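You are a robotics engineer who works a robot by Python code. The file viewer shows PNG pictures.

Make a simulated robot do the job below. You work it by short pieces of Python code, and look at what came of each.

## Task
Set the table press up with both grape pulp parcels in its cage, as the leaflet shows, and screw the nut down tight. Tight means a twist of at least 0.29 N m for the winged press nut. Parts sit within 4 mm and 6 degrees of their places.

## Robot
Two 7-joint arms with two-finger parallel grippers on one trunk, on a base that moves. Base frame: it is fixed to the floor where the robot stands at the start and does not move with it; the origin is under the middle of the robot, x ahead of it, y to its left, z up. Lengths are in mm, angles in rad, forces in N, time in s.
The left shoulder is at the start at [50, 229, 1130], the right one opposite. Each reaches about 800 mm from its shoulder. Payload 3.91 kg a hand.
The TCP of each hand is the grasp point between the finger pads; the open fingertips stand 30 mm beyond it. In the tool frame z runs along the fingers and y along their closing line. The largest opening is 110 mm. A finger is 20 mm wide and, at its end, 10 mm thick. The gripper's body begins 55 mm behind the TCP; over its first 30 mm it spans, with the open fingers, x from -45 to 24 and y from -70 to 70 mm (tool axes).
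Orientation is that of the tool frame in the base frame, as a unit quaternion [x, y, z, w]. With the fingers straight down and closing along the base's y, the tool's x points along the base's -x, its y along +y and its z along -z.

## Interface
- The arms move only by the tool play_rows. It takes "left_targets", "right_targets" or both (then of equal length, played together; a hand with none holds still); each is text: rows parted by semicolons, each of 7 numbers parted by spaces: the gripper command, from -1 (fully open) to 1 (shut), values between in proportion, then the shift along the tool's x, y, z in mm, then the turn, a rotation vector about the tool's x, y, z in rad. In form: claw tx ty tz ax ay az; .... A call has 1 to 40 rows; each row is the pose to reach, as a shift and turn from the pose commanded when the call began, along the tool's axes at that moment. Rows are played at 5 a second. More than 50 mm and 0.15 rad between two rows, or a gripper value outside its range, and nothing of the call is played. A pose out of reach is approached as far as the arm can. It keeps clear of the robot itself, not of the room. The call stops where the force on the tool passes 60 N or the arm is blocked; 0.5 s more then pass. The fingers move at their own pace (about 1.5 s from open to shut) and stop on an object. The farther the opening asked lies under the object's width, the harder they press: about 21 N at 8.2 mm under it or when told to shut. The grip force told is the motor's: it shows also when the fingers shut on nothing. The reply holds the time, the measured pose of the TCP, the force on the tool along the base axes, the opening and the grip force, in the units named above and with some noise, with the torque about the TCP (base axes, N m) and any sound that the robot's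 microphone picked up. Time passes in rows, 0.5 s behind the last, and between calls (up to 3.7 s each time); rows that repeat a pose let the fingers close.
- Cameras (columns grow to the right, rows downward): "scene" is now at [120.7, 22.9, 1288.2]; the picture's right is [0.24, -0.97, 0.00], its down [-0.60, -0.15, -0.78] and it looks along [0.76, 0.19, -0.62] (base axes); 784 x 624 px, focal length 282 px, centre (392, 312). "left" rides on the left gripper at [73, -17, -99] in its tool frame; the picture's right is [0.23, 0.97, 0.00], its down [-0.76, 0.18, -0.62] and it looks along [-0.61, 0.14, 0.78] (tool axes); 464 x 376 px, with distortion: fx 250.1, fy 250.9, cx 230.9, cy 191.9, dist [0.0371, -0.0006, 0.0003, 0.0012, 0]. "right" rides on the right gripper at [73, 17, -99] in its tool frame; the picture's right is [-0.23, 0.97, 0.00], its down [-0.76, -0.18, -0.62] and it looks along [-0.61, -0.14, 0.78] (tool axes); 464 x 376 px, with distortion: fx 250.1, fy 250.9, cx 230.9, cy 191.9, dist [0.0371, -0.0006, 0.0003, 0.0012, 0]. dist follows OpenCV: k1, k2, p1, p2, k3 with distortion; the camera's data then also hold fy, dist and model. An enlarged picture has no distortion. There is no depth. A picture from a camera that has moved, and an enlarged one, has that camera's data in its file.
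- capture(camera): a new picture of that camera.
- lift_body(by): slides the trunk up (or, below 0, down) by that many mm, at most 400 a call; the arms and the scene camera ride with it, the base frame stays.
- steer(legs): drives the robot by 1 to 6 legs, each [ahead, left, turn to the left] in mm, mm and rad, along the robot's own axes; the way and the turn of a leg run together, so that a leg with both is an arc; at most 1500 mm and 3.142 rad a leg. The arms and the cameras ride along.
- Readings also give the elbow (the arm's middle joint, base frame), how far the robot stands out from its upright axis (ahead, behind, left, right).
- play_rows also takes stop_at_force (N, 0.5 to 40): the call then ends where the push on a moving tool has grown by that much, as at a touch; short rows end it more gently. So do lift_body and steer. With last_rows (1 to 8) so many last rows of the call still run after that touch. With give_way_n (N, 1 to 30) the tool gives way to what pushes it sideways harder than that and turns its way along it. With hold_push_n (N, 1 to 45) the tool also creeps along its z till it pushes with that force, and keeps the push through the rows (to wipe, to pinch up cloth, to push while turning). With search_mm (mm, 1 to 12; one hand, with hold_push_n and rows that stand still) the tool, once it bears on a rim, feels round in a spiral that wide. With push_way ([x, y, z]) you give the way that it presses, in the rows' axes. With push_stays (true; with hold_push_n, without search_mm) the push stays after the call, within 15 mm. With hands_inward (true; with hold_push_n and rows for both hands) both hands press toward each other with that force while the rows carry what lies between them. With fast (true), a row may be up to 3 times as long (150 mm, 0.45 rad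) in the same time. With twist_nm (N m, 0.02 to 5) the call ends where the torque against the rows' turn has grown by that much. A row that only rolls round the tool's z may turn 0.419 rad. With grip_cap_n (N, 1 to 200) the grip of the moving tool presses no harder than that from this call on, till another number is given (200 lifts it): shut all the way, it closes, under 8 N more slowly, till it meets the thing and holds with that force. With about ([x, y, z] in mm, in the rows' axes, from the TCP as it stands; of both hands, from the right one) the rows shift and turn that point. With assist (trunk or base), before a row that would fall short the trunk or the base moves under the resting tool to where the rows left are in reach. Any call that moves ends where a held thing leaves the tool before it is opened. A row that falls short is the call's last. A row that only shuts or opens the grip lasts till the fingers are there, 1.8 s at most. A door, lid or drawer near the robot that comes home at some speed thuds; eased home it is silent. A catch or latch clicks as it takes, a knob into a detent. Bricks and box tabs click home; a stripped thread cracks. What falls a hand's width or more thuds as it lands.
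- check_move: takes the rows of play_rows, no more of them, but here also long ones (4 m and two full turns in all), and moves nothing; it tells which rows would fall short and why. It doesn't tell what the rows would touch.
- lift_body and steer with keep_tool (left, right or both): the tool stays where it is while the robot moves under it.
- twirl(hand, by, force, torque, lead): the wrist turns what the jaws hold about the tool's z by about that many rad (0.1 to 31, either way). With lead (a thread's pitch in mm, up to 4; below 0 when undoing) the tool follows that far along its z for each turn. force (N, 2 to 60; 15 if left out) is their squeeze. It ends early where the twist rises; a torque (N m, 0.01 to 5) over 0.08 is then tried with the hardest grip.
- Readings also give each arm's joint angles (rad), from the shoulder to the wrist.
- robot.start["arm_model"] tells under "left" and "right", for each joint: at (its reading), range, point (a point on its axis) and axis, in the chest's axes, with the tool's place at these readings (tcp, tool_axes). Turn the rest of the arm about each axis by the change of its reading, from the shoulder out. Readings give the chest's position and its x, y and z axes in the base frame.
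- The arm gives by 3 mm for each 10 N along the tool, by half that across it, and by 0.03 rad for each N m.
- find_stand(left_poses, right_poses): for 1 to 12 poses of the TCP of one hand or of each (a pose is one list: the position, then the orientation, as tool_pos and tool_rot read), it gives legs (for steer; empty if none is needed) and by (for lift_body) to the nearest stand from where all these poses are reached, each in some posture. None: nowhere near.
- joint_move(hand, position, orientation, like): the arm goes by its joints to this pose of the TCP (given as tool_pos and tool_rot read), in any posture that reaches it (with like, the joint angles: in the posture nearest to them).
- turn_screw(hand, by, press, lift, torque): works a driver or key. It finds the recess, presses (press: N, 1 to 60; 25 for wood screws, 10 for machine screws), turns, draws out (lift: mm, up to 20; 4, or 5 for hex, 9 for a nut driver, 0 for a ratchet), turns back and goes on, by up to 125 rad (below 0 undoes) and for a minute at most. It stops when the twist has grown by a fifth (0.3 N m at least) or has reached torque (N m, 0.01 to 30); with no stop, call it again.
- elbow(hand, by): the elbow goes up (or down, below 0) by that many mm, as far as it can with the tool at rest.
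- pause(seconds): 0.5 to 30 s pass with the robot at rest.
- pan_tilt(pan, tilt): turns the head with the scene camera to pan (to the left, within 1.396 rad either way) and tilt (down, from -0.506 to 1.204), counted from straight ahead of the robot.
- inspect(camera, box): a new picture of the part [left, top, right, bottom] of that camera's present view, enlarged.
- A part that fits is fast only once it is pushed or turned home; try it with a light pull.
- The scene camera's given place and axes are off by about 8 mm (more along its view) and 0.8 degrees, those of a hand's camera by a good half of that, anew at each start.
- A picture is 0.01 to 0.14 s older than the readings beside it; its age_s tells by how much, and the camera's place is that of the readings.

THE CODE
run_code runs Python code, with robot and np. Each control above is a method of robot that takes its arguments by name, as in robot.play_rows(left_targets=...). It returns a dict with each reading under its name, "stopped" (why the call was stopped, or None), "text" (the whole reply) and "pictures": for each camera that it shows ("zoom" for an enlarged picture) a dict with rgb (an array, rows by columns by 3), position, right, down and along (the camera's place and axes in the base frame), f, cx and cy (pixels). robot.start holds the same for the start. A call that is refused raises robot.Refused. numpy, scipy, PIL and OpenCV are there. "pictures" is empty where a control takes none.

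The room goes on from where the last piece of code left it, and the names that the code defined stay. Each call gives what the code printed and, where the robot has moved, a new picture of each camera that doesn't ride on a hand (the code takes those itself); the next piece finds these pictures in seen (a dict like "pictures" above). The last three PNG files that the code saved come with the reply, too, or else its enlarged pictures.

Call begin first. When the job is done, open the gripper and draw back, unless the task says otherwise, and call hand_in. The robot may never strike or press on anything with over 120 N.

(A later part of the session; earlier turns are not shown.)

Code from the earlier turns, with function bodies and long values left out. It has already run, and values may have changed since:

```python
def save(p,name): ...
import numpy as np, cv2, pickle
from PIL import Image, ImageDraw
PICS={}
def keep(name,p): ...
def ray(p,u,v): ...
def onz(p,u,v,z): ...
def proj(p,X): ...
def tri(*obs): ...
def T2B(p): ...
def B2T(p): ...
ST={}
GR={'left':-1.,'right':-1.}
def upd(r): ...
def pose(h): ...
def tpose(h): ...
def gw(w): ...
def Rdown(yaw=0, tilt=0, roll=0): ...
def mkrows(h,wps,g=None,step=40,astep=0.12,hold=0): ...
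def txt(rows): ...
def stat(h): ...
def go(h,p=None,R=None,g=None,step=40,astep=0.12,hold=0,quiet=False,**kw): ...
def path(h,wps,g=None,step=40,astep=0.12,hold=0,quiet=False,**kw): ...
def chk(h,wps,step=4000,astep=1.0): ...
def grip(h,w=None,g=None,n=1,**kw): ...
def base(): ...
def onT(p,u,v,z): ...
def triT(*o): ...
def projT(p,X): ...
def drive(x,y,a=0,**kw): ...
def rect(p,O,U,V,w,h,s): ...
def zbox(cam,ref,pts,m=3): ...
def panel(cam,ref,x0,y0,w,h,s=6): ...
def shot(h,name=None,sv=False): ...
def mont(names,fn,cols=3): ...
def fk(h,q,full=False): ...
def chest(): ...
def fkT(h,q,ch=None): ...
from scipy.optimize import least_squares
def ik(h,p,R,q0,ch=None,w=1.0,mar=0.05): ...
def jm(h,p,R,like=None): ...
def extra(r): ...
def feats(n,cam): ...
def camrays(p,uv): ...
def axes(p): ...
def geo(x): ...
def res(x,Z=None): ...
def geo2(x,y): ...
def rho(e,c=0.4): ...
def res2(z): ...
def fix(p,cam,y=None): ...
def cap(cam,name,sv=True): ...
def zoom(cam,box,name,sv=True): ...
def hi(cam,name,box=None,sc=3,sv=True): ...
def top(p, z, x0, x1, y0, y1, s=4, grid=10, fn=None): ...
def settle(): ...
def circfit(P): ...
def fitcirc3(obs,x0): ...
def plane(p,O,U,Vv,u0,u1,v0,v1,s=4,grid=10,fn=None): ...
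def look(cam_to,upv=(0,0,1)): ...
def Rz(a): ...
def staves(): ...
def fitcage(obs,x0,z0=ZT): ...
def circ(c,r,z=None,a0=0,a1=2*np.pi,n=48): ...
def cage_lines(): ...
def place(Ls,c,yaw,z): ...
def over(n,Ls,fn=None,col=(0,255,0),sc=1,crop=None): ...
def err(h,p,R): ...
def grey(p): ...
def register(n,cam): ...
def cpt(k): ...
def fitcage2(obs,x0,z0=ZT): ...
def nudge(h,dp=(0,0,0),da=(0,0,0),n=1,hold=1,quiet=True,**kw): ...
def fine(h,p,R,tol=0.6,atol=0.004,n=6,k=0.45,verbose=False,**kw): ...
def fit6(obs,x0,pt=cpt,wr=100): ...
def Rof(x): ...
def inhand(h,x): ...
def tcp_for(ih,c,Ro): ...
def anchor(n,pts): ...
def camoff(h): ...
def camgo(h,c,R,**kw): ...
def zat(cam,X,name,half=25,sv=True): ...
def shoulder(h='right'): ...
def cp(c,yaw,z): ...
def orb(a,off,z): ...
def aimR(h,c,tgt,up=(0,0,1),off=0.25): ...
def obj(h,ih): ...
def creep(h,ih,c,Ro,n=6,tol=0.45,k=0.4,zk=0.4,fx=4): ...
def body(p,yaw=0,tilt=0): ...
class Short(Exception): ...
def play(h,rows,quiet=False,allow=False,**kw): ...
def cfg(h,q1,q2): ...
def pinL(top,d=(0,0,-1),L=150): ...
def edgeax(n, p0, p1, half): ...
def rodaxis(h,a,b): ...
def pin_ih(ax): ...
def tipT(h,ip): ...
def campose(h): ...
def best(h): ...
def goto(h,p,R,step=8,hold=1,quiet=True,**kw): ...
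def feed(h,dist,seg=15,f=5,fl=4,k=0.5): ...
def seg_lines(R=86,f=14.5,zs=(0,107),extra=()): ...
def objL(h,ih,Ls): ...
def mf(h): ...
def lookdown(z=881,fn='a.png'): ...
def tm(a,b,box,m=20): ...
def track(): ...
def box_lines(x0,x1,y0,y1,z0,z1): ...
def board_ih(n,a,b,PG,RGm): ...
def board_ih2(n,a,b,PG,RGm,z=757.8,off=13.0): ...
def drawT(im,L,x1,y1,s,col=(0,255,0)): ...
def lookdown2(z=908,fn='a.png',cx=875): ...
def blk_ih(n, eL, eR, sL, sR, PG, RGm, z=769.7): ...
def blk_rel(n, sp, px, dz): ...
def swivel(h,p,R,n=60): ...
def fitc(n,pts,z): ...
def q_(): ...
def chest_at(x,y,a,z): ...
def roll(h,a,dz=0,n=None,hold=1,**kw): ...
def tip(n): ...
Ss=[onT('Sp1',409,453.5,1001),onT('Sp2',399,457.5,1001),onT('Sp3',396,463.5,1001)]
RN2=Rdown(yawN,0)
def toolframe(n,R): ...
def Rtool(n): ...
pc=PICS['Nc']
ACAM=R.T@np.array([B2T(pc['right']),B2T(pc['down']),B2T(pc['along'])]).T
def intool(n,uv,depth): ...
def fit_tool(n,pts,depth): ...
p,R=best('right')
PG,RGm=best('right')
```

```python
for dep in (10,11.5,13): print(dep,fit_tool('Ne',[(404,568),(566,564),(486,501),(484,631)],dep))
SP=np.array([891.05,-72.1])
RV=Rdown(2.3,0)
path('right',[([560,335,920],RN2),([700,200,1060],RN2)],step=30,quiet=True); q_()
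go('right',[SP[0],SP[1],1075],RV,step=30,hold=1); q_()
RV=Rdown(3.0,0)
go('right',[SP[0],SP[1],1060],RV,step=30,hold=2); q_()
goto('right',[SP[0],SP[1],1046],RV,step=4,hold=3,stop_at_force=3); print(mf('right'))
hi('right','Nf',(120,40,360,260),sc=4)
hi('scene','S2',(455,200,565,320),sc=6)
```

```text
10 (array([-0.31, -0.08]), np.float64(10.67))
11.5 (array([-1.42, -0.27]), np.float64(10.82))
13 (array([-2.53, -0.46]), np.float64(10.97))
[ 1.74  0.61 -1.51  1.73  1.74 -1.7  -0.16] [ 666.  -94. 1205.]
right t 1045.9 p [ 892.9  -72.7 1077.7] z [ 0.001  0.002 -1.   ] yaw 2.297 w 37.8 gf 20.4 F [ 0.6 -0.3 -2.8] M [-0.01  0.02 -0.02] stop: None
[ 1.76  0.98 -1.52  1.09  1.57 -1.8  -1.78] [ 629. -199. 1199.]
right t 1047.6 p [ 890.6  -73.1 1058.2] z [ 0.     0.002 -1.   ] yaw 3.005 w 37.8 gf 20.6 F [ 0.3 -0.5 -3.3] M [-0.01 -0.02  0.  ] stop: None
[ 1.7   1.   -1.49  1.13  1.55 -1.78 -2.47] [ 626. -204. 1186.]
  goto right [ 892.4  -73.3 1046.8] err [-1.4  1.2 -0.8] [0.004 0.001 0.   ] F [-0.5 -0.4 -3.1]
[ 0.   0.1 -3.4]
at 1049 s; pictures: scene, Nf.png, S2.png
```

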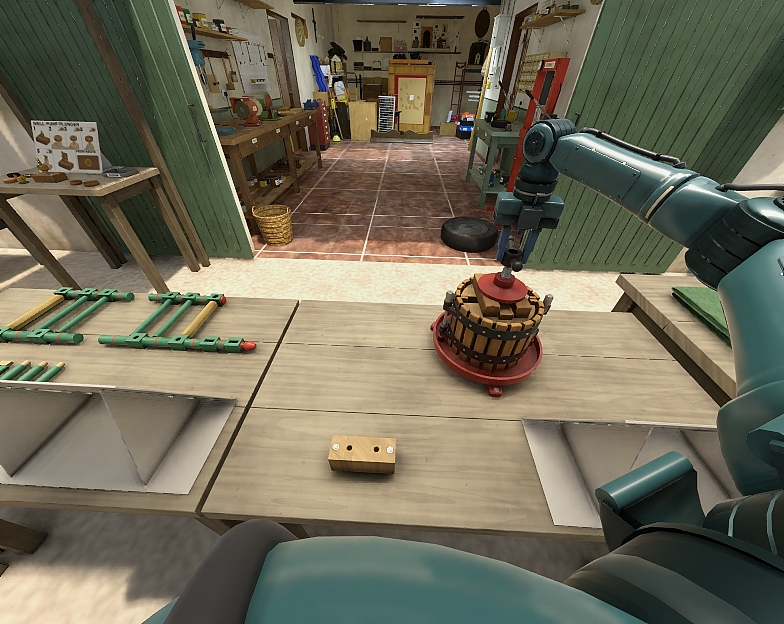

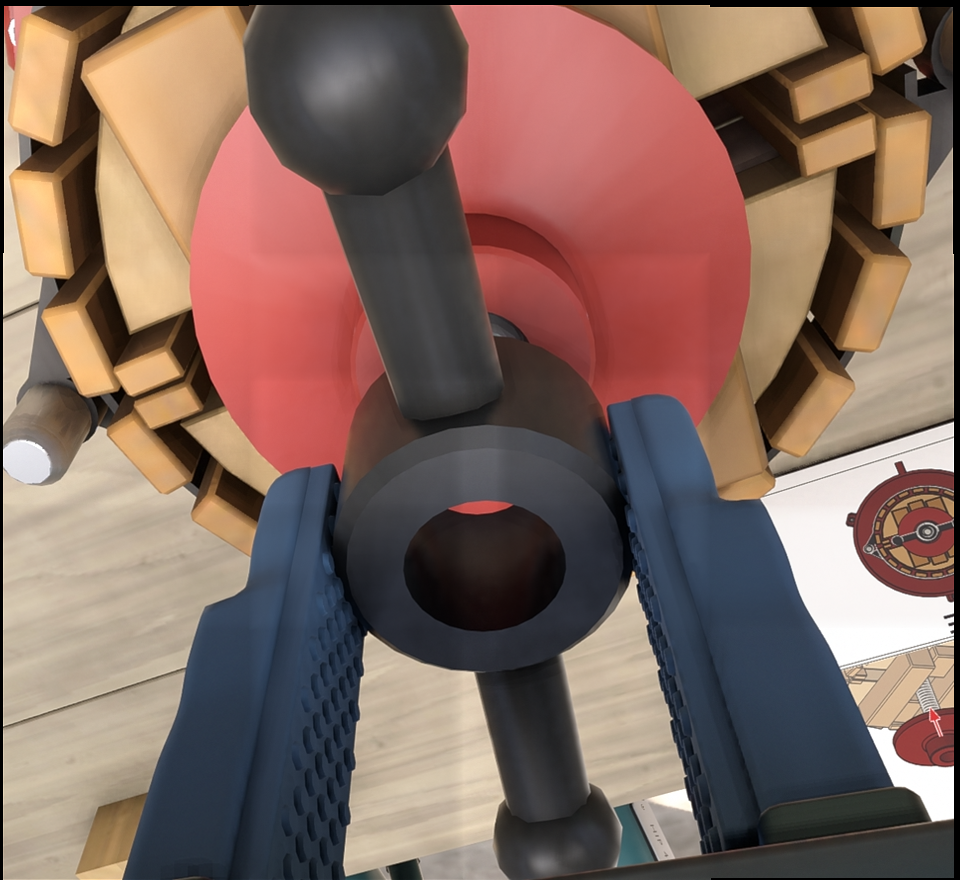

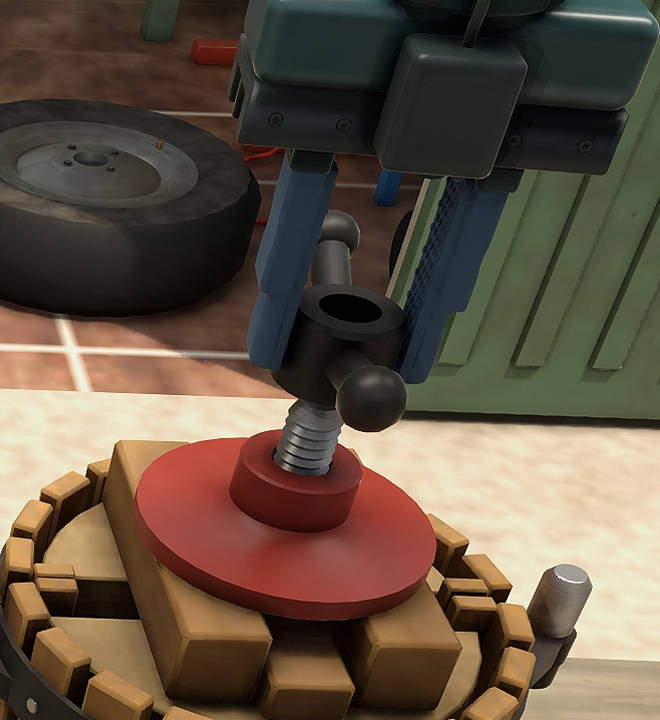

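```python
def rimfit(n,z=950.5,r0=55):
    im=PICS[n]['rgb'].astype(float); red=(im[...,0]-im[...,1]>45)&(im[...,0]-im[...,2]>45)&(np.abs(im[...,1]-im[...,2])<22)
    red=cv2.morphologyEx(red.astype(np.uint8),cv2.MORPH_OPEN,np.ones((3,3),np.uint8))
    cs,_=cv2.findContours(red,cv2.RETR_EXTERNAL,cv2.CHAIN_APPROX_NONE); pts=np.vstack([c[:,0] for c in cs if len(c)>50])[::3]
    P=np.array([onT(n,u,v,z)[:2] for u,v in pts]); c=SP.copy()
    for tol in (4,2,1,0.6,0.6):
        m=np.abs(np.linalg.norm(P-c,axis=1)-r0)<tol
        c=least_squares(lambda x:np.linalg.norm(P[m]-x,axis=1)-r0,c,loss='soft_l1',f_scale=0.3).x
    return c,m.sum()
offs=[]
for n,S in zip(('Sp1','Sp2','Sp3'),Ss):
    c,k=rimfit(n); offs.append(c-S[:2]); print(n,c.round(2),k,(c-S[:2]).round(2))
POFF=np.mean(offs,0)
c,k=rimfit('Nf'); zt=best('right')[0][2]-11.5
nb=fitc('Nf',[(404,568),(566,564),(486,501),(484,631)],zt); print('spindle',(c-POFF).round(2),k,'nut',nb)
print(onT('S2',351,308,zt).round(1),[projT('S2',np.array([[*SP,z]])).round(1) for z in (977,993,zt)])
```

```text
Sp1 [891.22 -72.89] 456 [ 1.03 -0.49]
Sp2 [892.15 -71.16] 481 [ 0.81 -0.22]
Sp3 [892.45 -72.91] 456 [ 0.83 -0.05]
spindle [890.85 -73.62] 290 nut (array([891.3, -73.7]), np.float64(10.8), np.float64(0.01))
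[ 896.   -75.5 1035.3] [array([[299.4, 455.6]]), array([[311.4, 418.5]]), array([[345.1, 314.4]])]
at 1049 s; pictures: none, as the robot has not moved
```

```python
def MT(): return B2T(ST['right_torque']).round(2)
nudge('right',[-0.3,0,-4],n=2,hold=2)
c=np.zeros(2)
for i in range(12):
    r=nudge('right',[c[0],c[1],-1.5],hold=3); F=mf('right'); p=best('right')[0]; print(p.round(1),F,MT())
    c=np.clip(F[:2]*0.25,-0.5,0.5)*(np.abs(F[:2])>0.8)
    if F[2]>-0.5 or np.hypot(*F[:2])>4: break
print(r['text'][-600:])
hi('right','Ng',(120,40,360,260),sc=4)
hi('scene','S2',(455,200,565,320),sc=6)
```

```text
[ 891.7  -72.7 1041.7] [-0.3  0.  -3.4] [ 0.03  0.   -0.02]
[ 891.1  -72.4 1039.5] [ 0.3 -0.4 -3.2] [0.01 0.03 0.  ]
[ 891.4  -72.7 1039.2] [ 0.1  0.1 -3.4] [-0.02 -0.01 -0.01]
[ 891.3  -72.7 1038.3] [-1.2  0.2 -1.3] [ 0.01  0.05 -0.02]
[ 890.9  -72.4 1034.7] [-1.6  0.6 -1.8] [ 0.05  0.05 -0.02]
[ 890.2  -72.  1034.2] [-1.1  0.5 -2.5] [ 0.01  0.02 -0.01]
[ 890.4  -72.2 1032.8] [-0.8 -0.1 -2.7] [0.02 0.05 0.03]
[ 890.   -72.3 1030.8] [-3.5 -1.1 -3.1] [0.31 0.05 0.05]
[ 890.   -72.2 1030.9] [-0.4 -0.7 -0.3] [ 0.12  0.12 -0.03]
0.9, -0.1]
right_mean force: [-0.22, -0.74, -0.29]
right_torque: [0.09, 0.14, -0.03]
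right_grip_width: 37.8
right_finger_force: 20.6
right_joint angles: [1.669, 1.012, -1.527, 1.157, 1.566, -1.71, -2.452]
right_elbow: [653.4, -87.4, 1178.5]
right joints allow a turn about the tool's z of: [5.411, -0.524]
trunk travel left (down, up): [-380.0, 123.0]
robot x, y, heading: [196.0, 182.6, 0.595]
stands out: [606.0, 295.0, 574.0, 540.0]
chest position: [194.1, 185.3, 1162.0]
chest axes: [[0.829, 0.5593, 0.0], [-0.5593, 0.829, 0.0001], [0.0, 0.0, 1.0]]
head pan, tilt: [-0.349, 0.698]
stops so far: 2
at 1059 s; pictures: scene, Ng.png, S2.png
```

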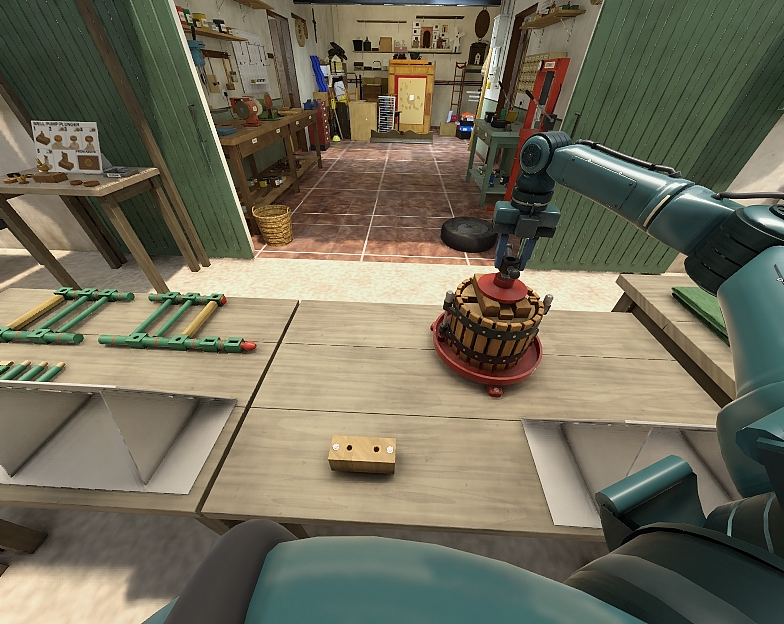

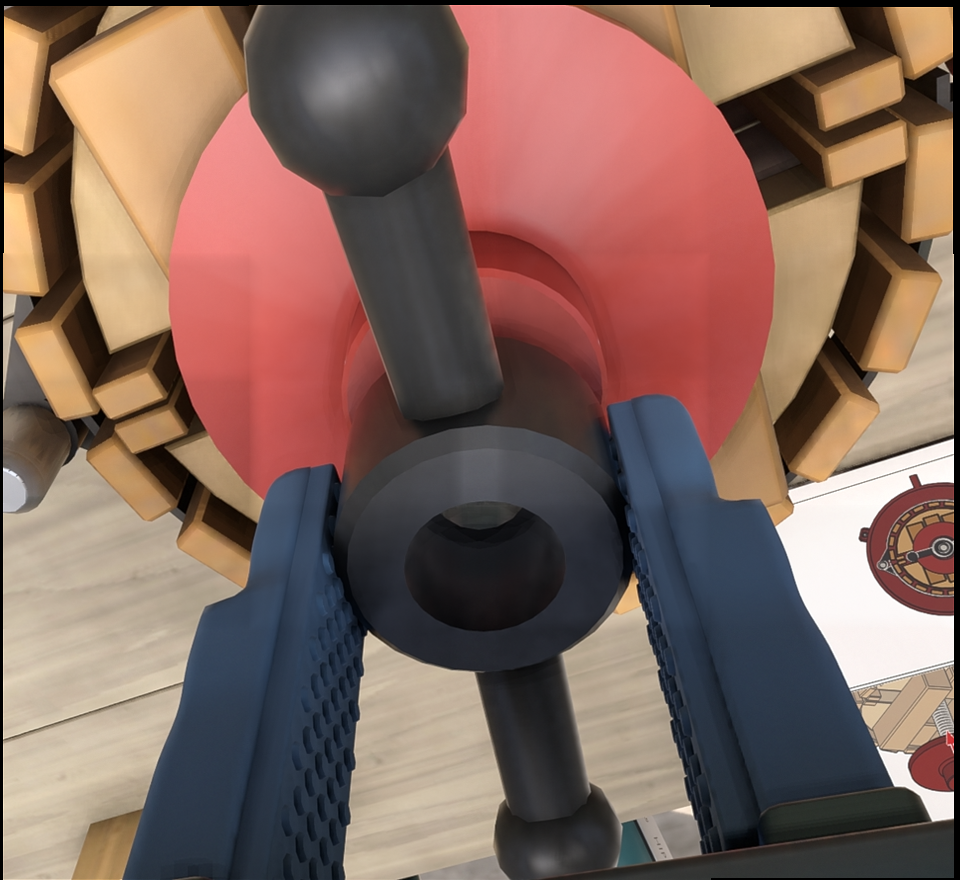

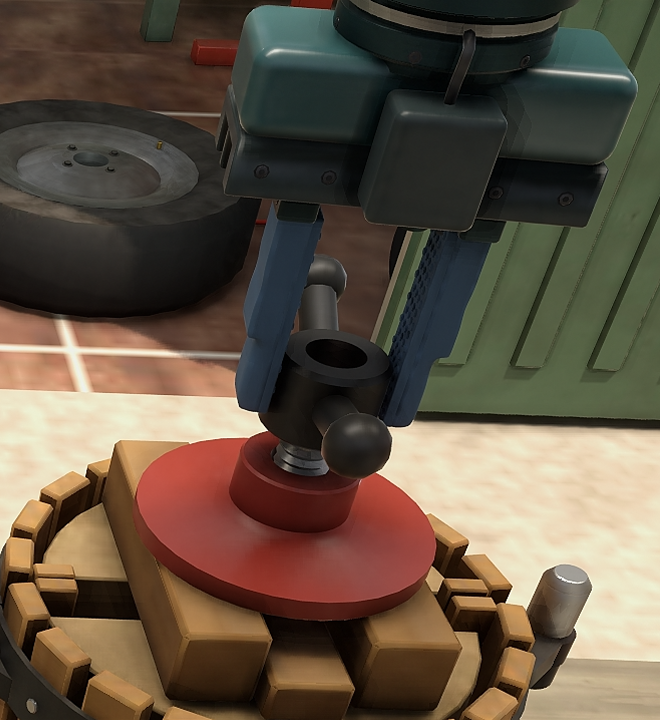

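```python
LOG=[]
def turn_step(a,dz,dxy=(0,0),tw=0.2,hold=3,n=None):
    p,R=tpose('right'); d=R.T@np.array([dxy[0],dxy[1],-dz]); n=n or max(1,int(np.ceil(abs(a)/0.14)))
    rows=[[GR['right'],*(d*(i+1)/n),0,0,a*(i+1)/n] for i in range(n)]
    kw={} if tw is None else {'twist_nm':tw}
    r=play('right',rows+[rows[-1]]*hold,True,**kw)
    F=mf('right') if 'mean force' in r['text'] else B2T(ST['right_ft_force']).round(1); p,R=best('right')
    print('q7 %.2f'%ST['right_joint angles'][6],p.round(1),R[:2,2].round(3),F,MT(),'w',ST['right_grip_width'],'STOP' if r['stopped'] else '')
    LOG.append((ST['t'],ST['right_joint angles'][6],p[2],F[2],MT()[2])); return r,F
F=mf('right')
for i in range(6):
    dz=0.5+np.clip((1.5-F[2])*0.25,-0.8,0.8)
    r,F=turn_step(np.pi/4,dz,np.clip(F[:2]*0.1,-0.3,0.3))
    if r['stopped'] or np.linalg.norm(F)>10: break
hi('right','Ng',(120,40,360,260),sc=4)
hi('scene','S2',(455,200,565,320),sc=6)
```

```text
q7 -1.66 [ 890.2  -71.4 1030. ] [ 0.    -0.003] [0.4 2.3 1.7] [ 0.06  0.05 -0.01] w 37.8 
q7 -0.88 [ 891.2  -71.2 1030.1] [-0.    -0.001] [1.2 2.9 0. ] [0.15 0.01 0.03] w 37.8 
q7 -0.10 [ 892.   -71.  1029.6] [-0.  0.] [4.2 1.1 2.2] [0.02 0.04 0.02] w 37.8 
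q7 0.69 [ 891.8  -72.  1028.1] [0.    0.001] [ 7.1 -0.7  1.2] [0.29 0.03 0.07] w 37.8 
q7 1.47 [ 891.3  -73.2 1028.2] [0. 0.] [ 0.  -2.6  1. ] [0.01 0.01 0.06] w 37.8 
q7 2.26 [ 891.3  -73.4 1027.3] [0.001 0.   ] [ 0.2 -3.1  2.3] [0.12 0.05 0.01] w 37.8
at 1070 s; pictures: scene, Ng.png, S2.png
```

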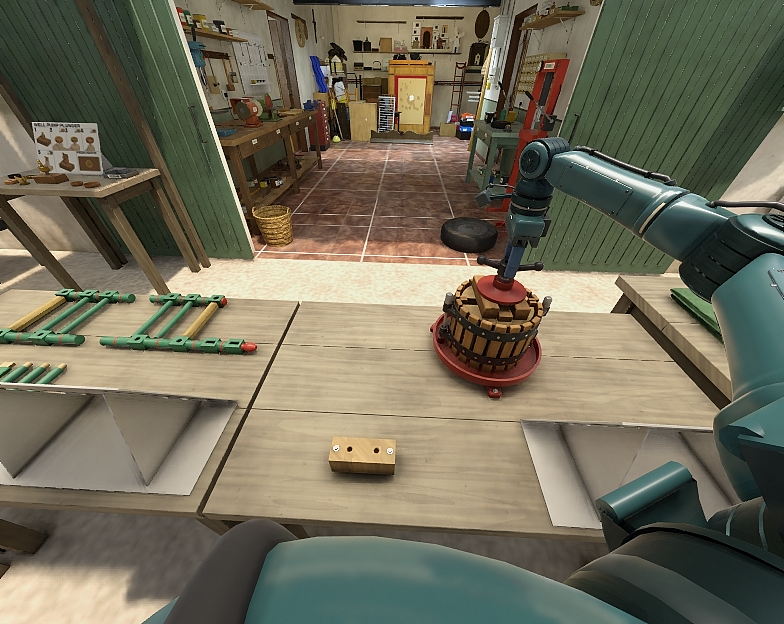

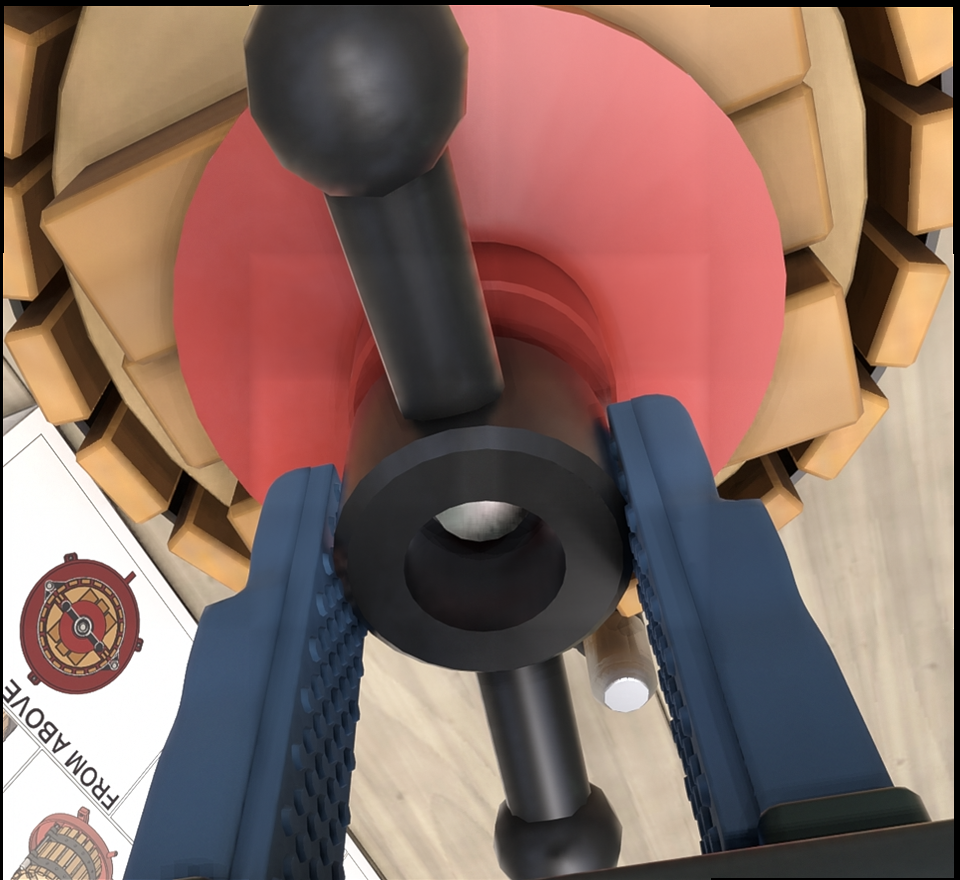

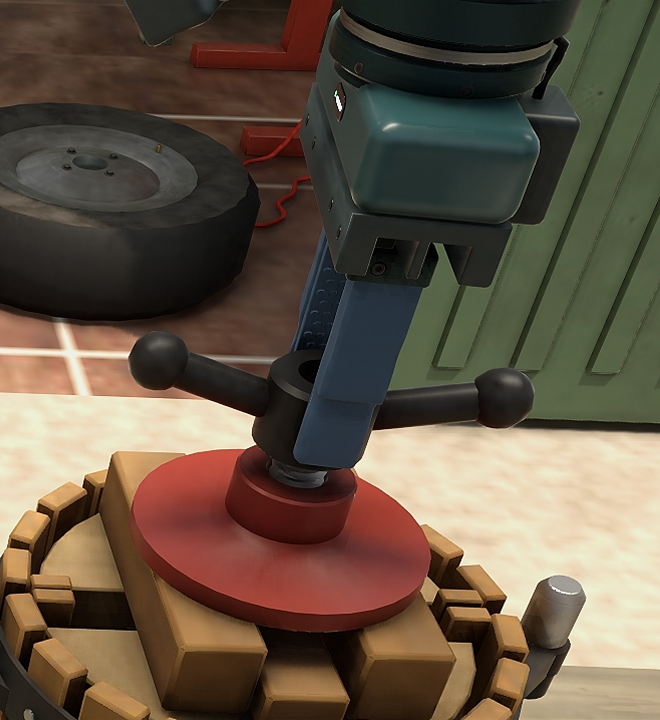

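```python
for i in range(5):
    nudge('right',[0,-0.15,0.8],hold=3); F=mf('right'); print(best('right')[0].round(1),F,MT())
    if F[2]<-6: break
k=i+1
nudge('right',[0,0,-0.8*k*0.6],hold=3); print(best('right')[0].round(1),mf('right'),MT())
```

```text
[ 891.1  -73.5 1027.3] [ 1.1 -5.3  2.4] [0.   0.   0.08]
[ 891.1  -73.3 1027.4] [ 0.4 -4.8  0.8] [ 0.02 -0.01  0.07]
[ 891.1  -73.6 1027.4] [ 0.3 -4.4 -1.1] [ 0.02 -0.05  0.05]
[ 891.2  -73.5 1027.4] [-0.5 -2.5 -3.5] [-0.04 -0.04 -0.09]
[ 891.2  -73.6 1027.5] [-3.9 -1.1 -6. ] [-0.03 -0.11 -0.05]
[ 891.   -73.5 1027.5] [-1.1 -1.  -3. ] [ 0.13 -0.07  0.01]
at 1075 s; pictures: scene
```

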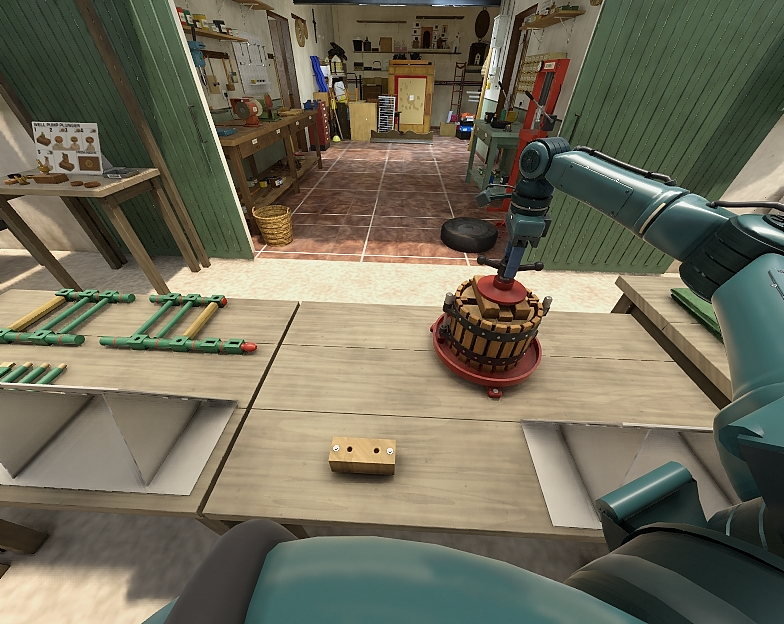

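```python
AX=np.array([891.1,-72.25])
def regrip_back(a=np.pi):
    z0=best('right')[0][2]
    grip('right',56,n=2,quiet=True)
    p=best('right')[0]
    nudge('right',[AX[0]-p[0],AX[1]-p[1],34],n=3,hold=1)
    roll('right',-a,hold=2)
    p,R=best('right'); tilt=np.cross(R[:,2],[0,0,-1.])
    nudge('right',[(AX[0]-p[0])*0.7,(AX[1]-p[1])*0.7,z0-p[2]],tilt*0.7,n=7,hold=2,stop_at_force=4)
    p,R=best('right'); print('back: q7 %.2f'%ST['right_joint angles'][6],p.round(1),R[:2,2].round(3),ST['stopped']); return not ST['stopped']
regrip_back()
hi('right','Ng',(120,40,360,260),sc=4)
hi('scene','S2',(455,200,565,320),sc=6)
```

```text
back: q7 -0.88 [ 890.   -71.9 1027.6] [ 0.004 -0.   ] None
at 1082 s; pictures: scene, Ng.png, S2.png
```

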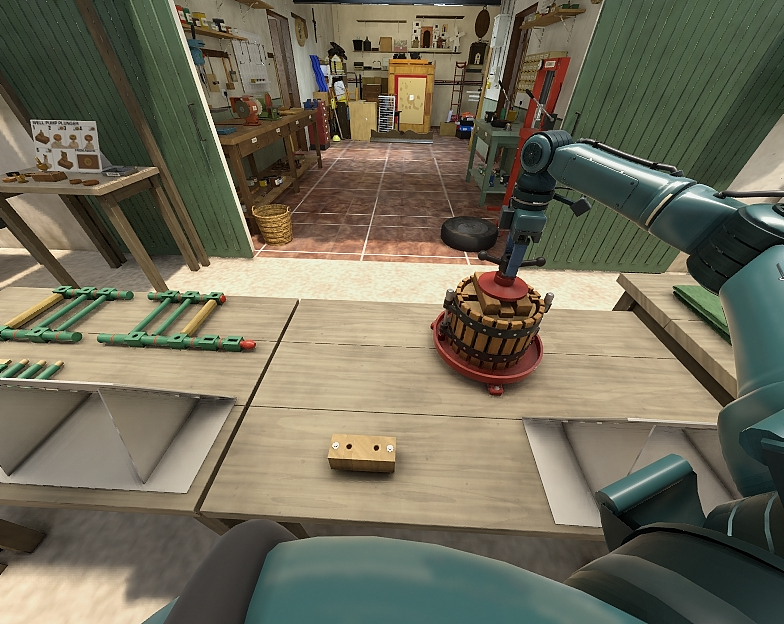

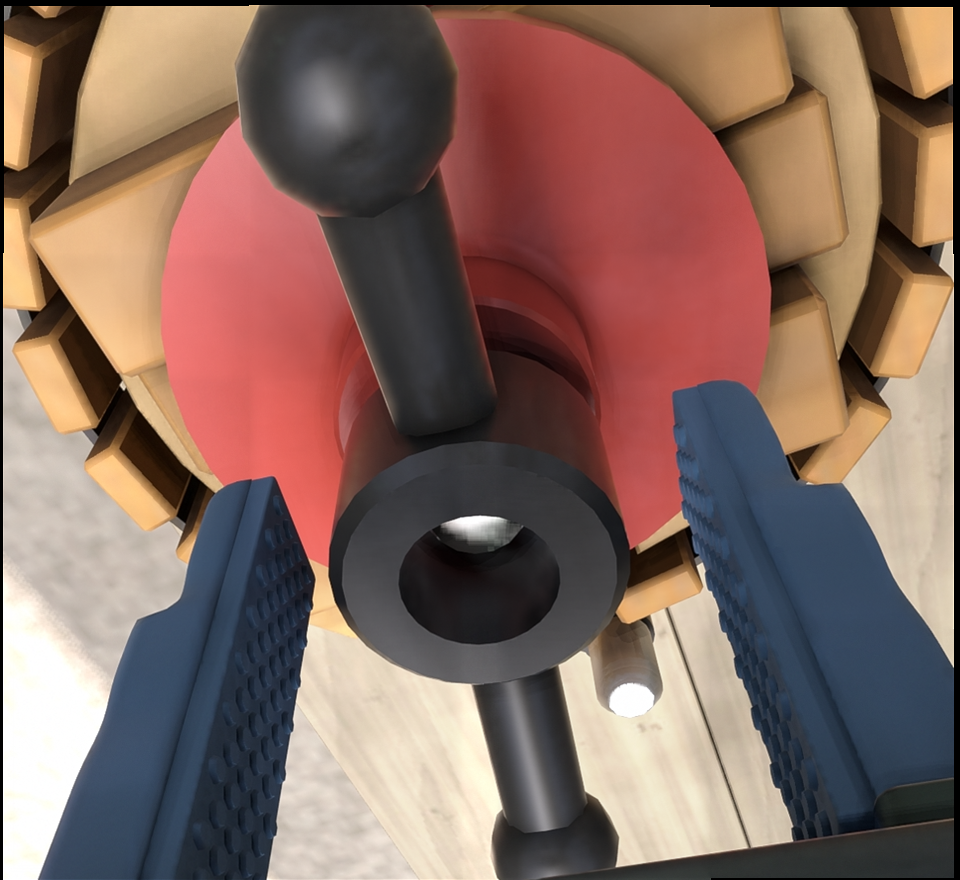

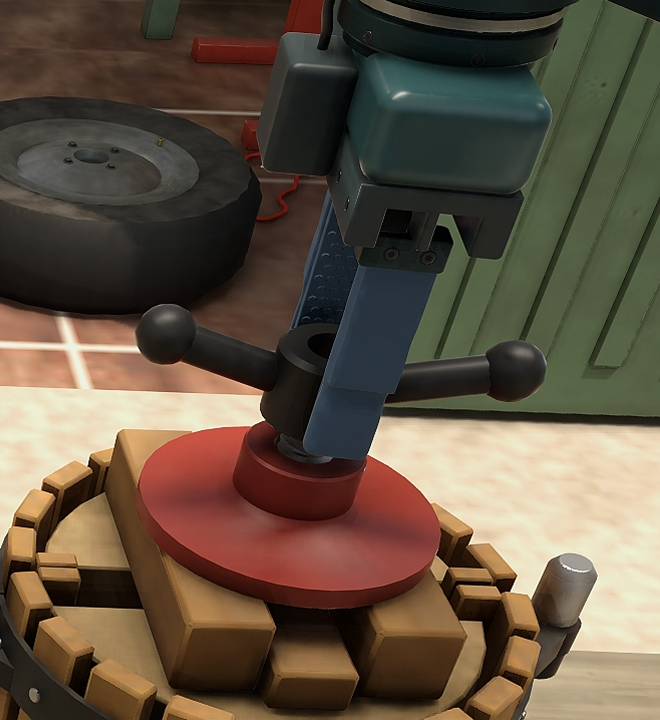

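```python
def stroke(nst=4,tw=0.15):
    grip('right',44,n=2,quiet=True); grip('right',g=1,n=2,quiet=True); nudge('right',hold=3); F=mf('right'); print('grip',F,MT(),ST['right_grip_width'])
    for i in range(nst):
        dz=0.5+np.clip((0.5-F[2])*0.2,-0.8,0.8)
        r,F=turn_step(np.pi/4,dz,np.clip(F[:2]*0.12,-0.5,0.5),tw=tw)
        if r['stopped'] or np.linalg.norm(F)>14 or MT()[2]>0.16: return False
    return True
nudge('right',[1,0.5,0],hold=2)
ok=stroke()
if ok and regrip_back(): ok=stroke()
hi('right','Ng',(120,40,360,260),sc=4)
hi('scene','S2',(455,200,565,320),sc=6)
```

```text
grip [0.2 0.1 0.2] [0.07 0.01 0.01] 37.9
q7 -0.09 [ 890.6  -72.2 1026.4] [ 0.002 -0.003] [-3.3  0.1  0.3] [ 0.05 -0.05  0.09] w 37.9 
q7 0.69 [ 890.6  -72.3 1025.7] [-0.    -0.002] [-0.4  0.5  0. ] [ 0.08 -0.03 -0.02] w 37.9 
q7 1.47 [ 890.8  -72.1 1025.9] [-0.002 -0.   ] [-2.1  0.6 -0. ] [ 0.05 -0.03  0.02] w 37.9 
q7 2.26 [ 890.7  -72.1 1025.1] [-0.002 -0.001] [-1.3  2.7 -0. ] [0.03 0.   0.08] w 37.9 
back: q7 -0.88 [ 891.2  -73.3 1022.6] [-0.002 -0.003] None
grip [0.1 0.1 0.2] [ 0.11 -0.1   0.04] 37.9
q7 -0.10 [ 890.8  -72.4 1022.1] [-0.003  0.   ] [-3.4  0.2  0.6] [ 0.21 -0.11  0.03] w 37.9 
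q7 0.68 [ 890.8  -72.1 1021.8] [-0.003  0.001] [-3.4  0.2  0.1] [ 0.03 -0.11  0.07] w 37.9 
q7 1.47 [ 890.4  -71.7 1021.6] [-0.002  0.001] [-4.   1.1 -0.1] [0.22 0.05 0.02] w 37.9 
q7 2.25 [ 891.5  -72.  1020.7] [0.001 0.002] [-1.   0.8  0. ] [-0.24 -0.1  -0.02] w 37.9
at 1111 s; pictures: scene, Ng.png, S2.png
```

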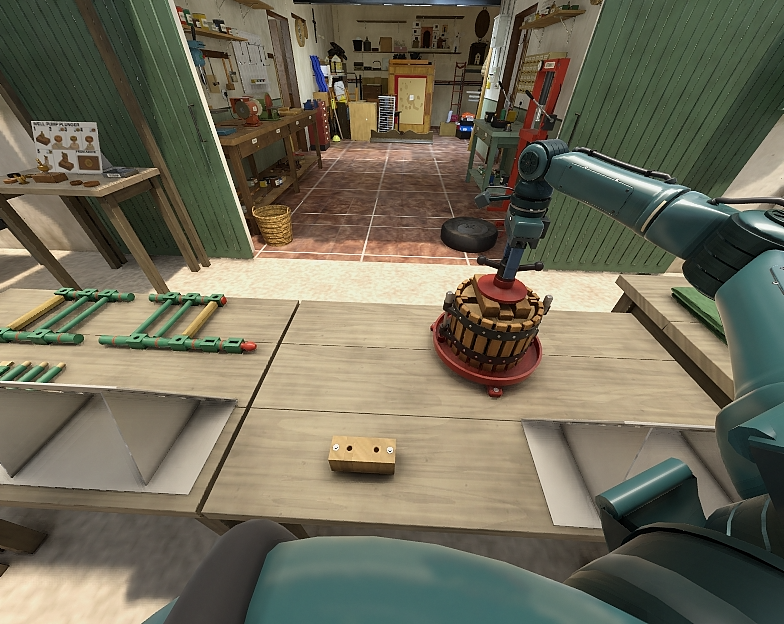

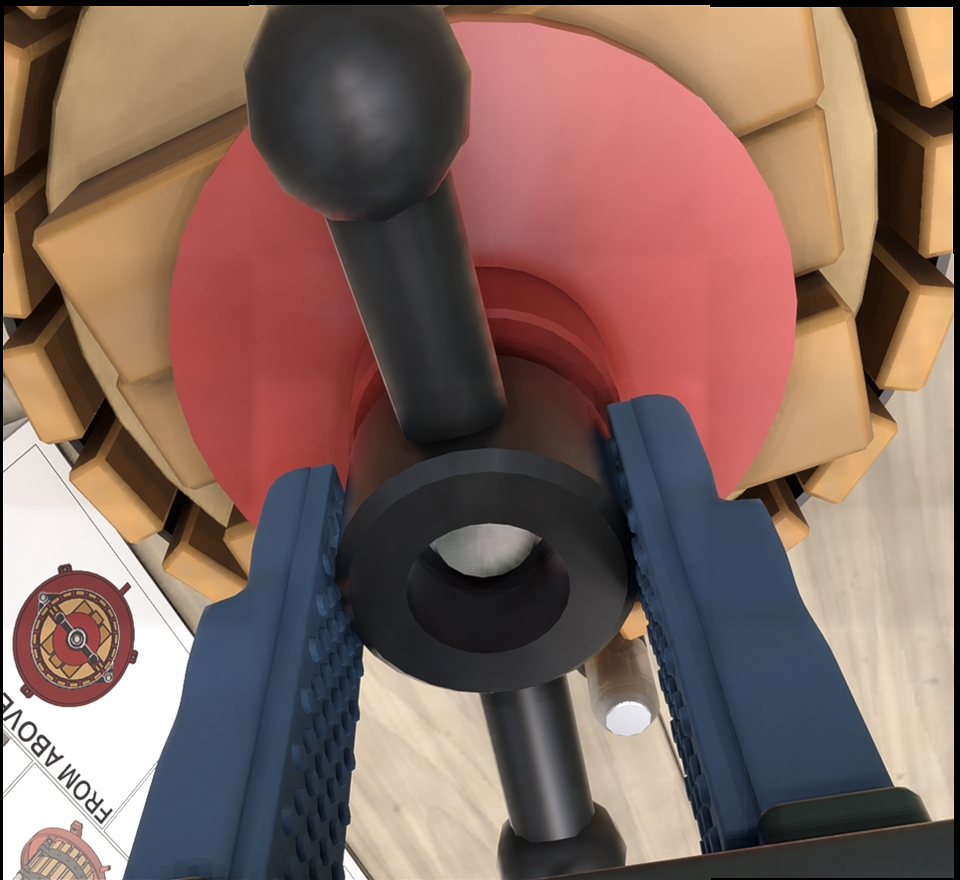

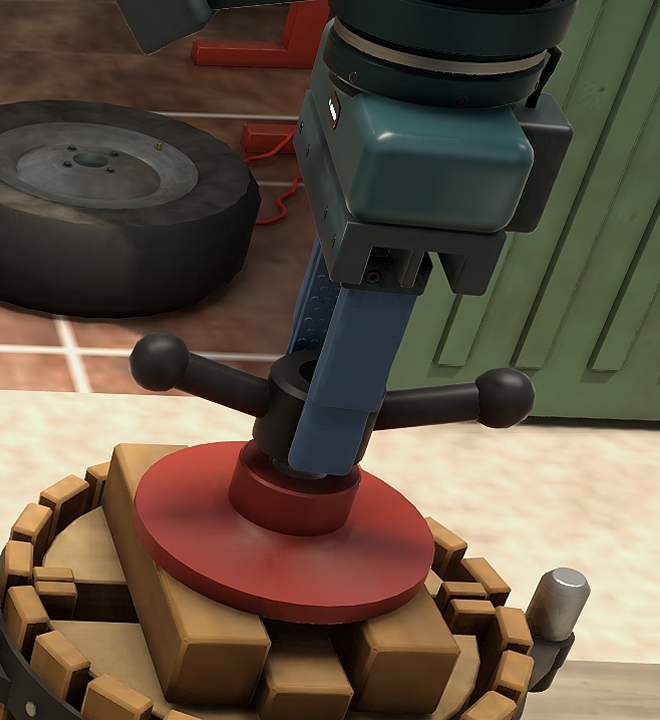

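```python
def regrip_back(a=np.pi,z0=None):
    z0=z0 or best('right')[0][2]
    grip('right',56,n=2,quiet=True)
    p=best('right')[0]
    nudge('right',[AX[0]-p[0],AX[1]-p[1],z0+34-p[2]],n=3,hold=1)
    roll('right',-a,hold=2)
    p,R=best('right'); tilt=np.cross(R[:,2],[0,0,-1.])
    nudge('right',[(AX[0]-p[0])*0.7,(AX[1]-p[1])*0.7,z0-p[2]],tilt*0.7,n=7,hold=2,stop_at_force=4)
    p,R=best('right'); print('back: q7 %.2f'%ST['right_joint angles'][6],p.round(1),R[:2,2].round(3),ST['stopped']); return not ST['stopped']
AX=np.array([890.9,-72.1]); NB=985.3
for k in range(3):
    if not regrip_back(z0=NB+39): break
    ok=stroke()
    if not ok: break
    NB-=2
print(NB)
hi('right','Ng',(120,40,360,260),sc=4)
hi('scene','S2',(455,200,565,320),sc=6)
```

```text
back: q7 -0.88 [ 890.4  -73.1 1024.3] [-0.001 -0.007] None
grip [ 1.6 -0.4  0.1] [-0.04 -0.06  0.05] 38.2
q7 -0.10 [ 890.7  -72.6 1024.1] [-0.006 -0.006] [-5.1 -0.3 -0.2] [0.04 0.22 0.03] w 38.2 
q7 0.69 [ 890.6  -72.6 1023.2] [-0.004 -0.001] [ 0.5  2.6 -0.2] [-0.    0.19  0.06] w 38.2 
q7 1.47 [ 890.7  -71.5 1022.6] [-0.001 -0.001] [-3.1  2.   0.8] [0.29 0.12 0.04] w 38.2 
q7 2.26 [ 890.3  -71.4 1022.7] [-0.002  0.   ] [2.3 2.8 0.3] [0.22 0.08 0.06] w 38.2 
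back: q7 -0.88 [ 891.1  -71.7 1022.3] [-0.003 -0.005] None
grip [0.1 0.1 0.1] [-0.22 -0.04 -0.03] 38.0
q7 -0.10 [ 891.2  -72.2 1022.6] [0.002 0.004] [-1.   0.5  0.2] [ 0.01 -0.    0.  ] w 38.0 
q7 0.69 [ 891.3  -71.6 1021.8] [0.003 0.002] [-0.7 -0.2  0.2] [ 0.21 -0.05  0.08] w 38.0 
q7 1.47 [ 890.8  -72.5 1021.7] [ 0.004 -0.002] [-0.4 -0.8  0.1] [ 0.2  -0.03  0.05] w 38.0 
q7 2.26 [ 890.5  -72.4 1021.1] [ 0.002 -0.003] [-0.1 -3.   0.2] [0.04 0.02 0.04] w 38.0 
back: q7 -0.88 [ 890.9  -72.4 1018.1] [0.003 0.002] None
grip [ 0.1 -0.1 -0.2] [ 0.01  0.01 -0.01] 38.0
q7 -0.09 [ 890.   -73.1 1018. ] [ 0.002 -0.001] [2.6 0.6 0.2] [0.03 0.08 0.  ] w 38.0 
q7 0.69 [ 890.7  -72.  1017.7] [ 0.002 -0.001] [-1.2  2.1 -0.1] [ 0.02 -0.02  0.07] w 38.0 
q7 1.48 [ 890.6  -71.6 1017.6] [-0.    -0.002] [-3.8  0.1 -0.3] [ 0.06 -0.01  0.05] w 38.0 
q7 2.26 [ 890.3  -71.  1016.6] [-0.002 -0.001] [-0.7 -0.4  0.3] [ 0.03  0.03 -0.05] w 38.0 
979.3
at 1161 s; pictures: scene, Ng.png, S2.png
```

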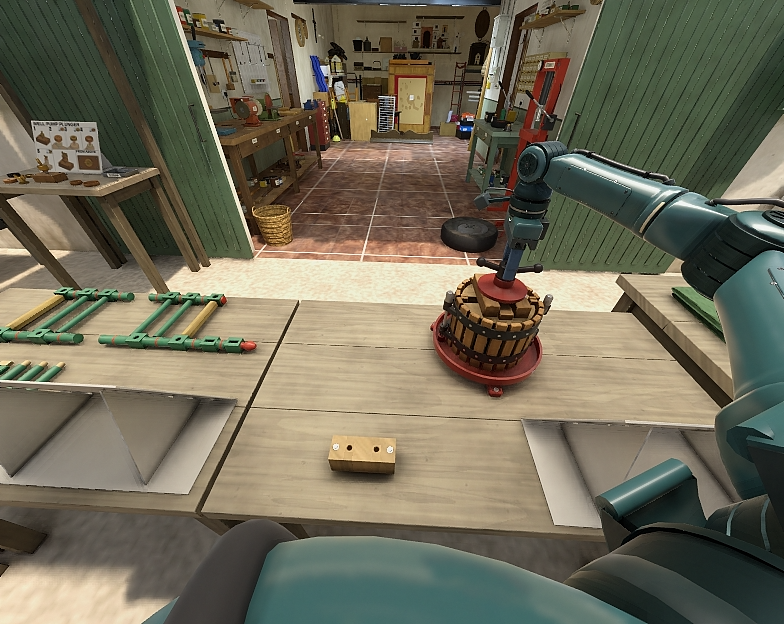

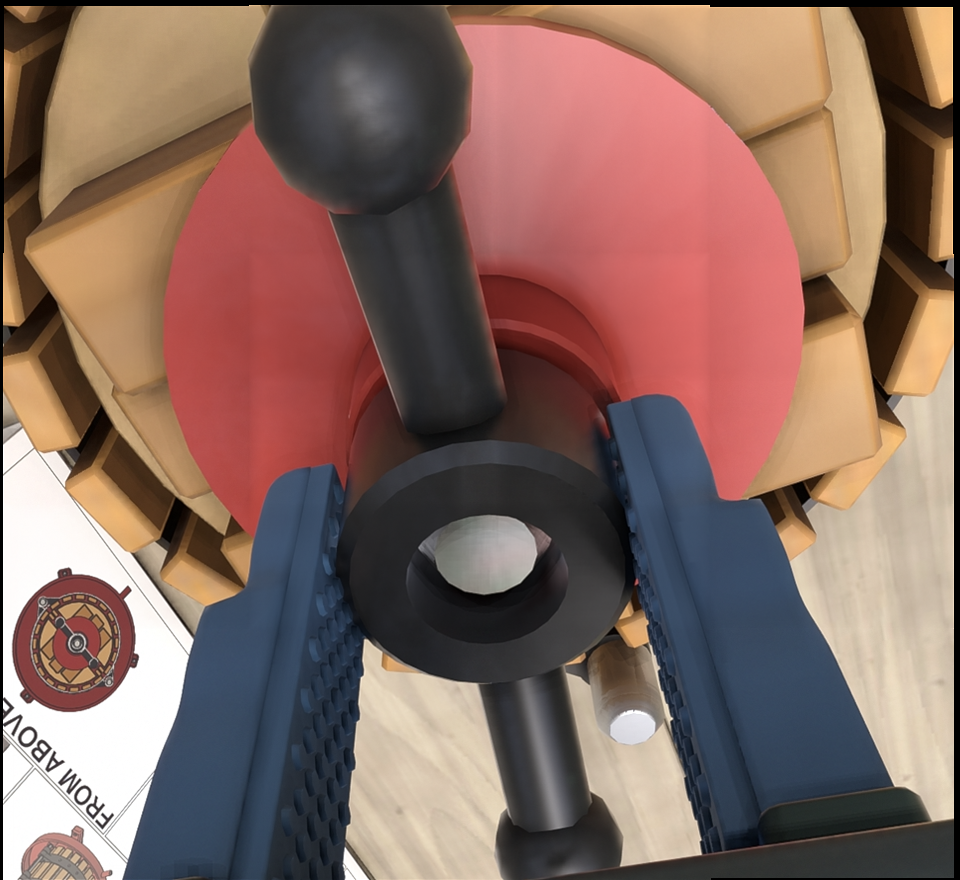

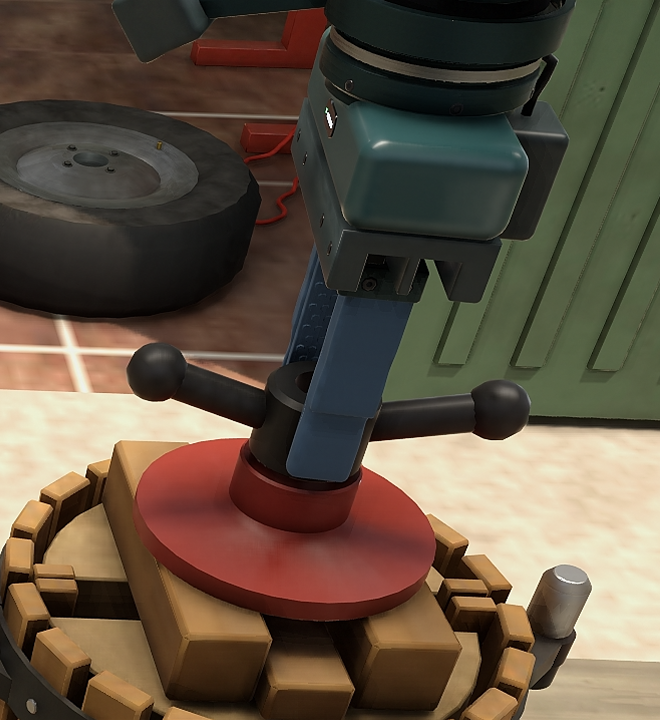

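```python
def Mz(n=4):
    v=[]
    for i in range(n): upd(robot.pause(seconds=0.5)); v.append(B2T(ST['right_torque'])[2])
    return np.round(np.mean(v),3),np.round(v,2)
def stroke2():
    grip('right',44,n=2,quiet=True); grip('right',g=1,n=2,quiet=True); nudge('right',hold=3); F=mf('right'); print('grip',F,MT(),ST['right_grip_width'])
    for i in range(8):
        dz=0.25+np.clip((0.3-F[2])*0.2,-0.8,0.8)
        r,F=turn_step(np.pi/8,dz,np.clip(F[:2]*0.1,-0.4,0.4),tw=0.14,n=6)
        if r['stopped'] or np.linalg.norm(F)>14 or MT()[2]>0.15: return False
    return True
for k in range(2):
    if not regrip_back(z0=NB+39): break
    ok=stroke2()
    if not ok: break
    NB-=2
print(NB,Mz())
hi('right','Ng',(120,40,360,260),sc=4)
hi('scene','S2',(455,230,565,350),sc=6)
```

```text
back: q7 -0.88 [ 890.3  -73.5 1017.6] [ 0.    -0.001] None
grip [0.1 0.2 0.2] [-0.03  0.02 -0.03] 38.0
q7 -0.49 [ 890.4  -72.9 1018.1] [ 0.001 -0.   ] [-0.9 -2.7 -0.4] [ 0.16 -0.07  0.06] w 38.0 
q7 -0.10 [ 890.4  -73.  1017.4] [ 0.    -0.002] [-0.4 -2.5 -0.1] [ 0.06 -0.09  0.06] w 38.0 
q7 0.30 [ 890.6  -72.8 1017.2] [ 0.001 -0.001] [ 1.9 -2.3  0.2] [-0.02  0.04  0.06] w 38.0 
q7 0.69 [ 890.5  -71.8 1016.9] [ 0.    -0.002] [-4.3  2.1  0. ] [-0.07 -0.08  0.05] w 38.0 
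q7 1.08 [ 890.5  -71.5 1016.2] [-0.001 -0.002] [-1.   2.8 -0. ] [ 0.03 -0.03  0.07] w 38.0 
q7 1.47 [ 890.5  -71.4 1016.3] [0. 0.] [-1.3  2.6  0.3] [0.   0.02 0.01] w 38.0 
q7 1.86 [ 890.6  -71.9 1015.7] [-0.002  0.   ] [-0.1  1.5  0.1] [-0.05 -0.01 -0.06] w 38.0 
q7 2.26 [ 890.9  -71.6 1016.4] [-0.003  0.001] [-1.5  3.2 -1.7] [ 0.01 -0.05  0.05] w 38.0 
back: q7 -0.88 [ 891.4  -70.9 1016.2] [ 0.    -0.006] None
grip [ 0.1 -0.2 -0.1] [-0.03 -0.    0.  ] 37.8
q7 -0.49 [ 890.7  -71.3 1016.5] [-0.005 -0.005] [ 1.9 -0.5  0.5] [-0.03  0.24 -0.05] w 37.8 
q7 -0.10 [ 890.9  -72.1 1016.9] [-0.004 -0.002] [ 0.7 -0.2  0.6] [ 0.03 -0.04 -0.01] w 37.8 
q7 0.29 [ 891.7  -72.  1015.9] [-0.002 -0.002] [3.1 0.5 0.6] [0.04 0.04 0.06] w 37.8 
q7 0.69 [ 890.7  -72.4 1015.7] [ 0.002 -0.001] [ 3.6 -0.2  2.2] [-0.14 -0.   -0.06] w 37.8 
right t 1205.6 p [ 890.2  -72.1 1016.5] z [ 0.006 -0.001 -1.   ] yaw -0.311 w 37.8 gf 21.0 F [1.2 0.8 0.6] M [ 0.02  0.02 -0.13] stop: stopped in row 4 (right hand): the torque grew by the amount asked; the commanded pose is now the measured one
  >> stopped in row 4 (right hand): the torque grew by the amount asked; the commanded pose is now the measured one
q7 0.86 [ 890.9  -72.3 1016.3] [ 0.005 -0.001] [1.2 0.8 0.6] [ 0.02  0.02 -0.13] w 37.8 STOP
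977.3 (np.float64(-0.115), array([-0.13, -0.14, -0.12, -0.07]))
at 1208 s; pictures: scene, Ng.png, S2.png
```

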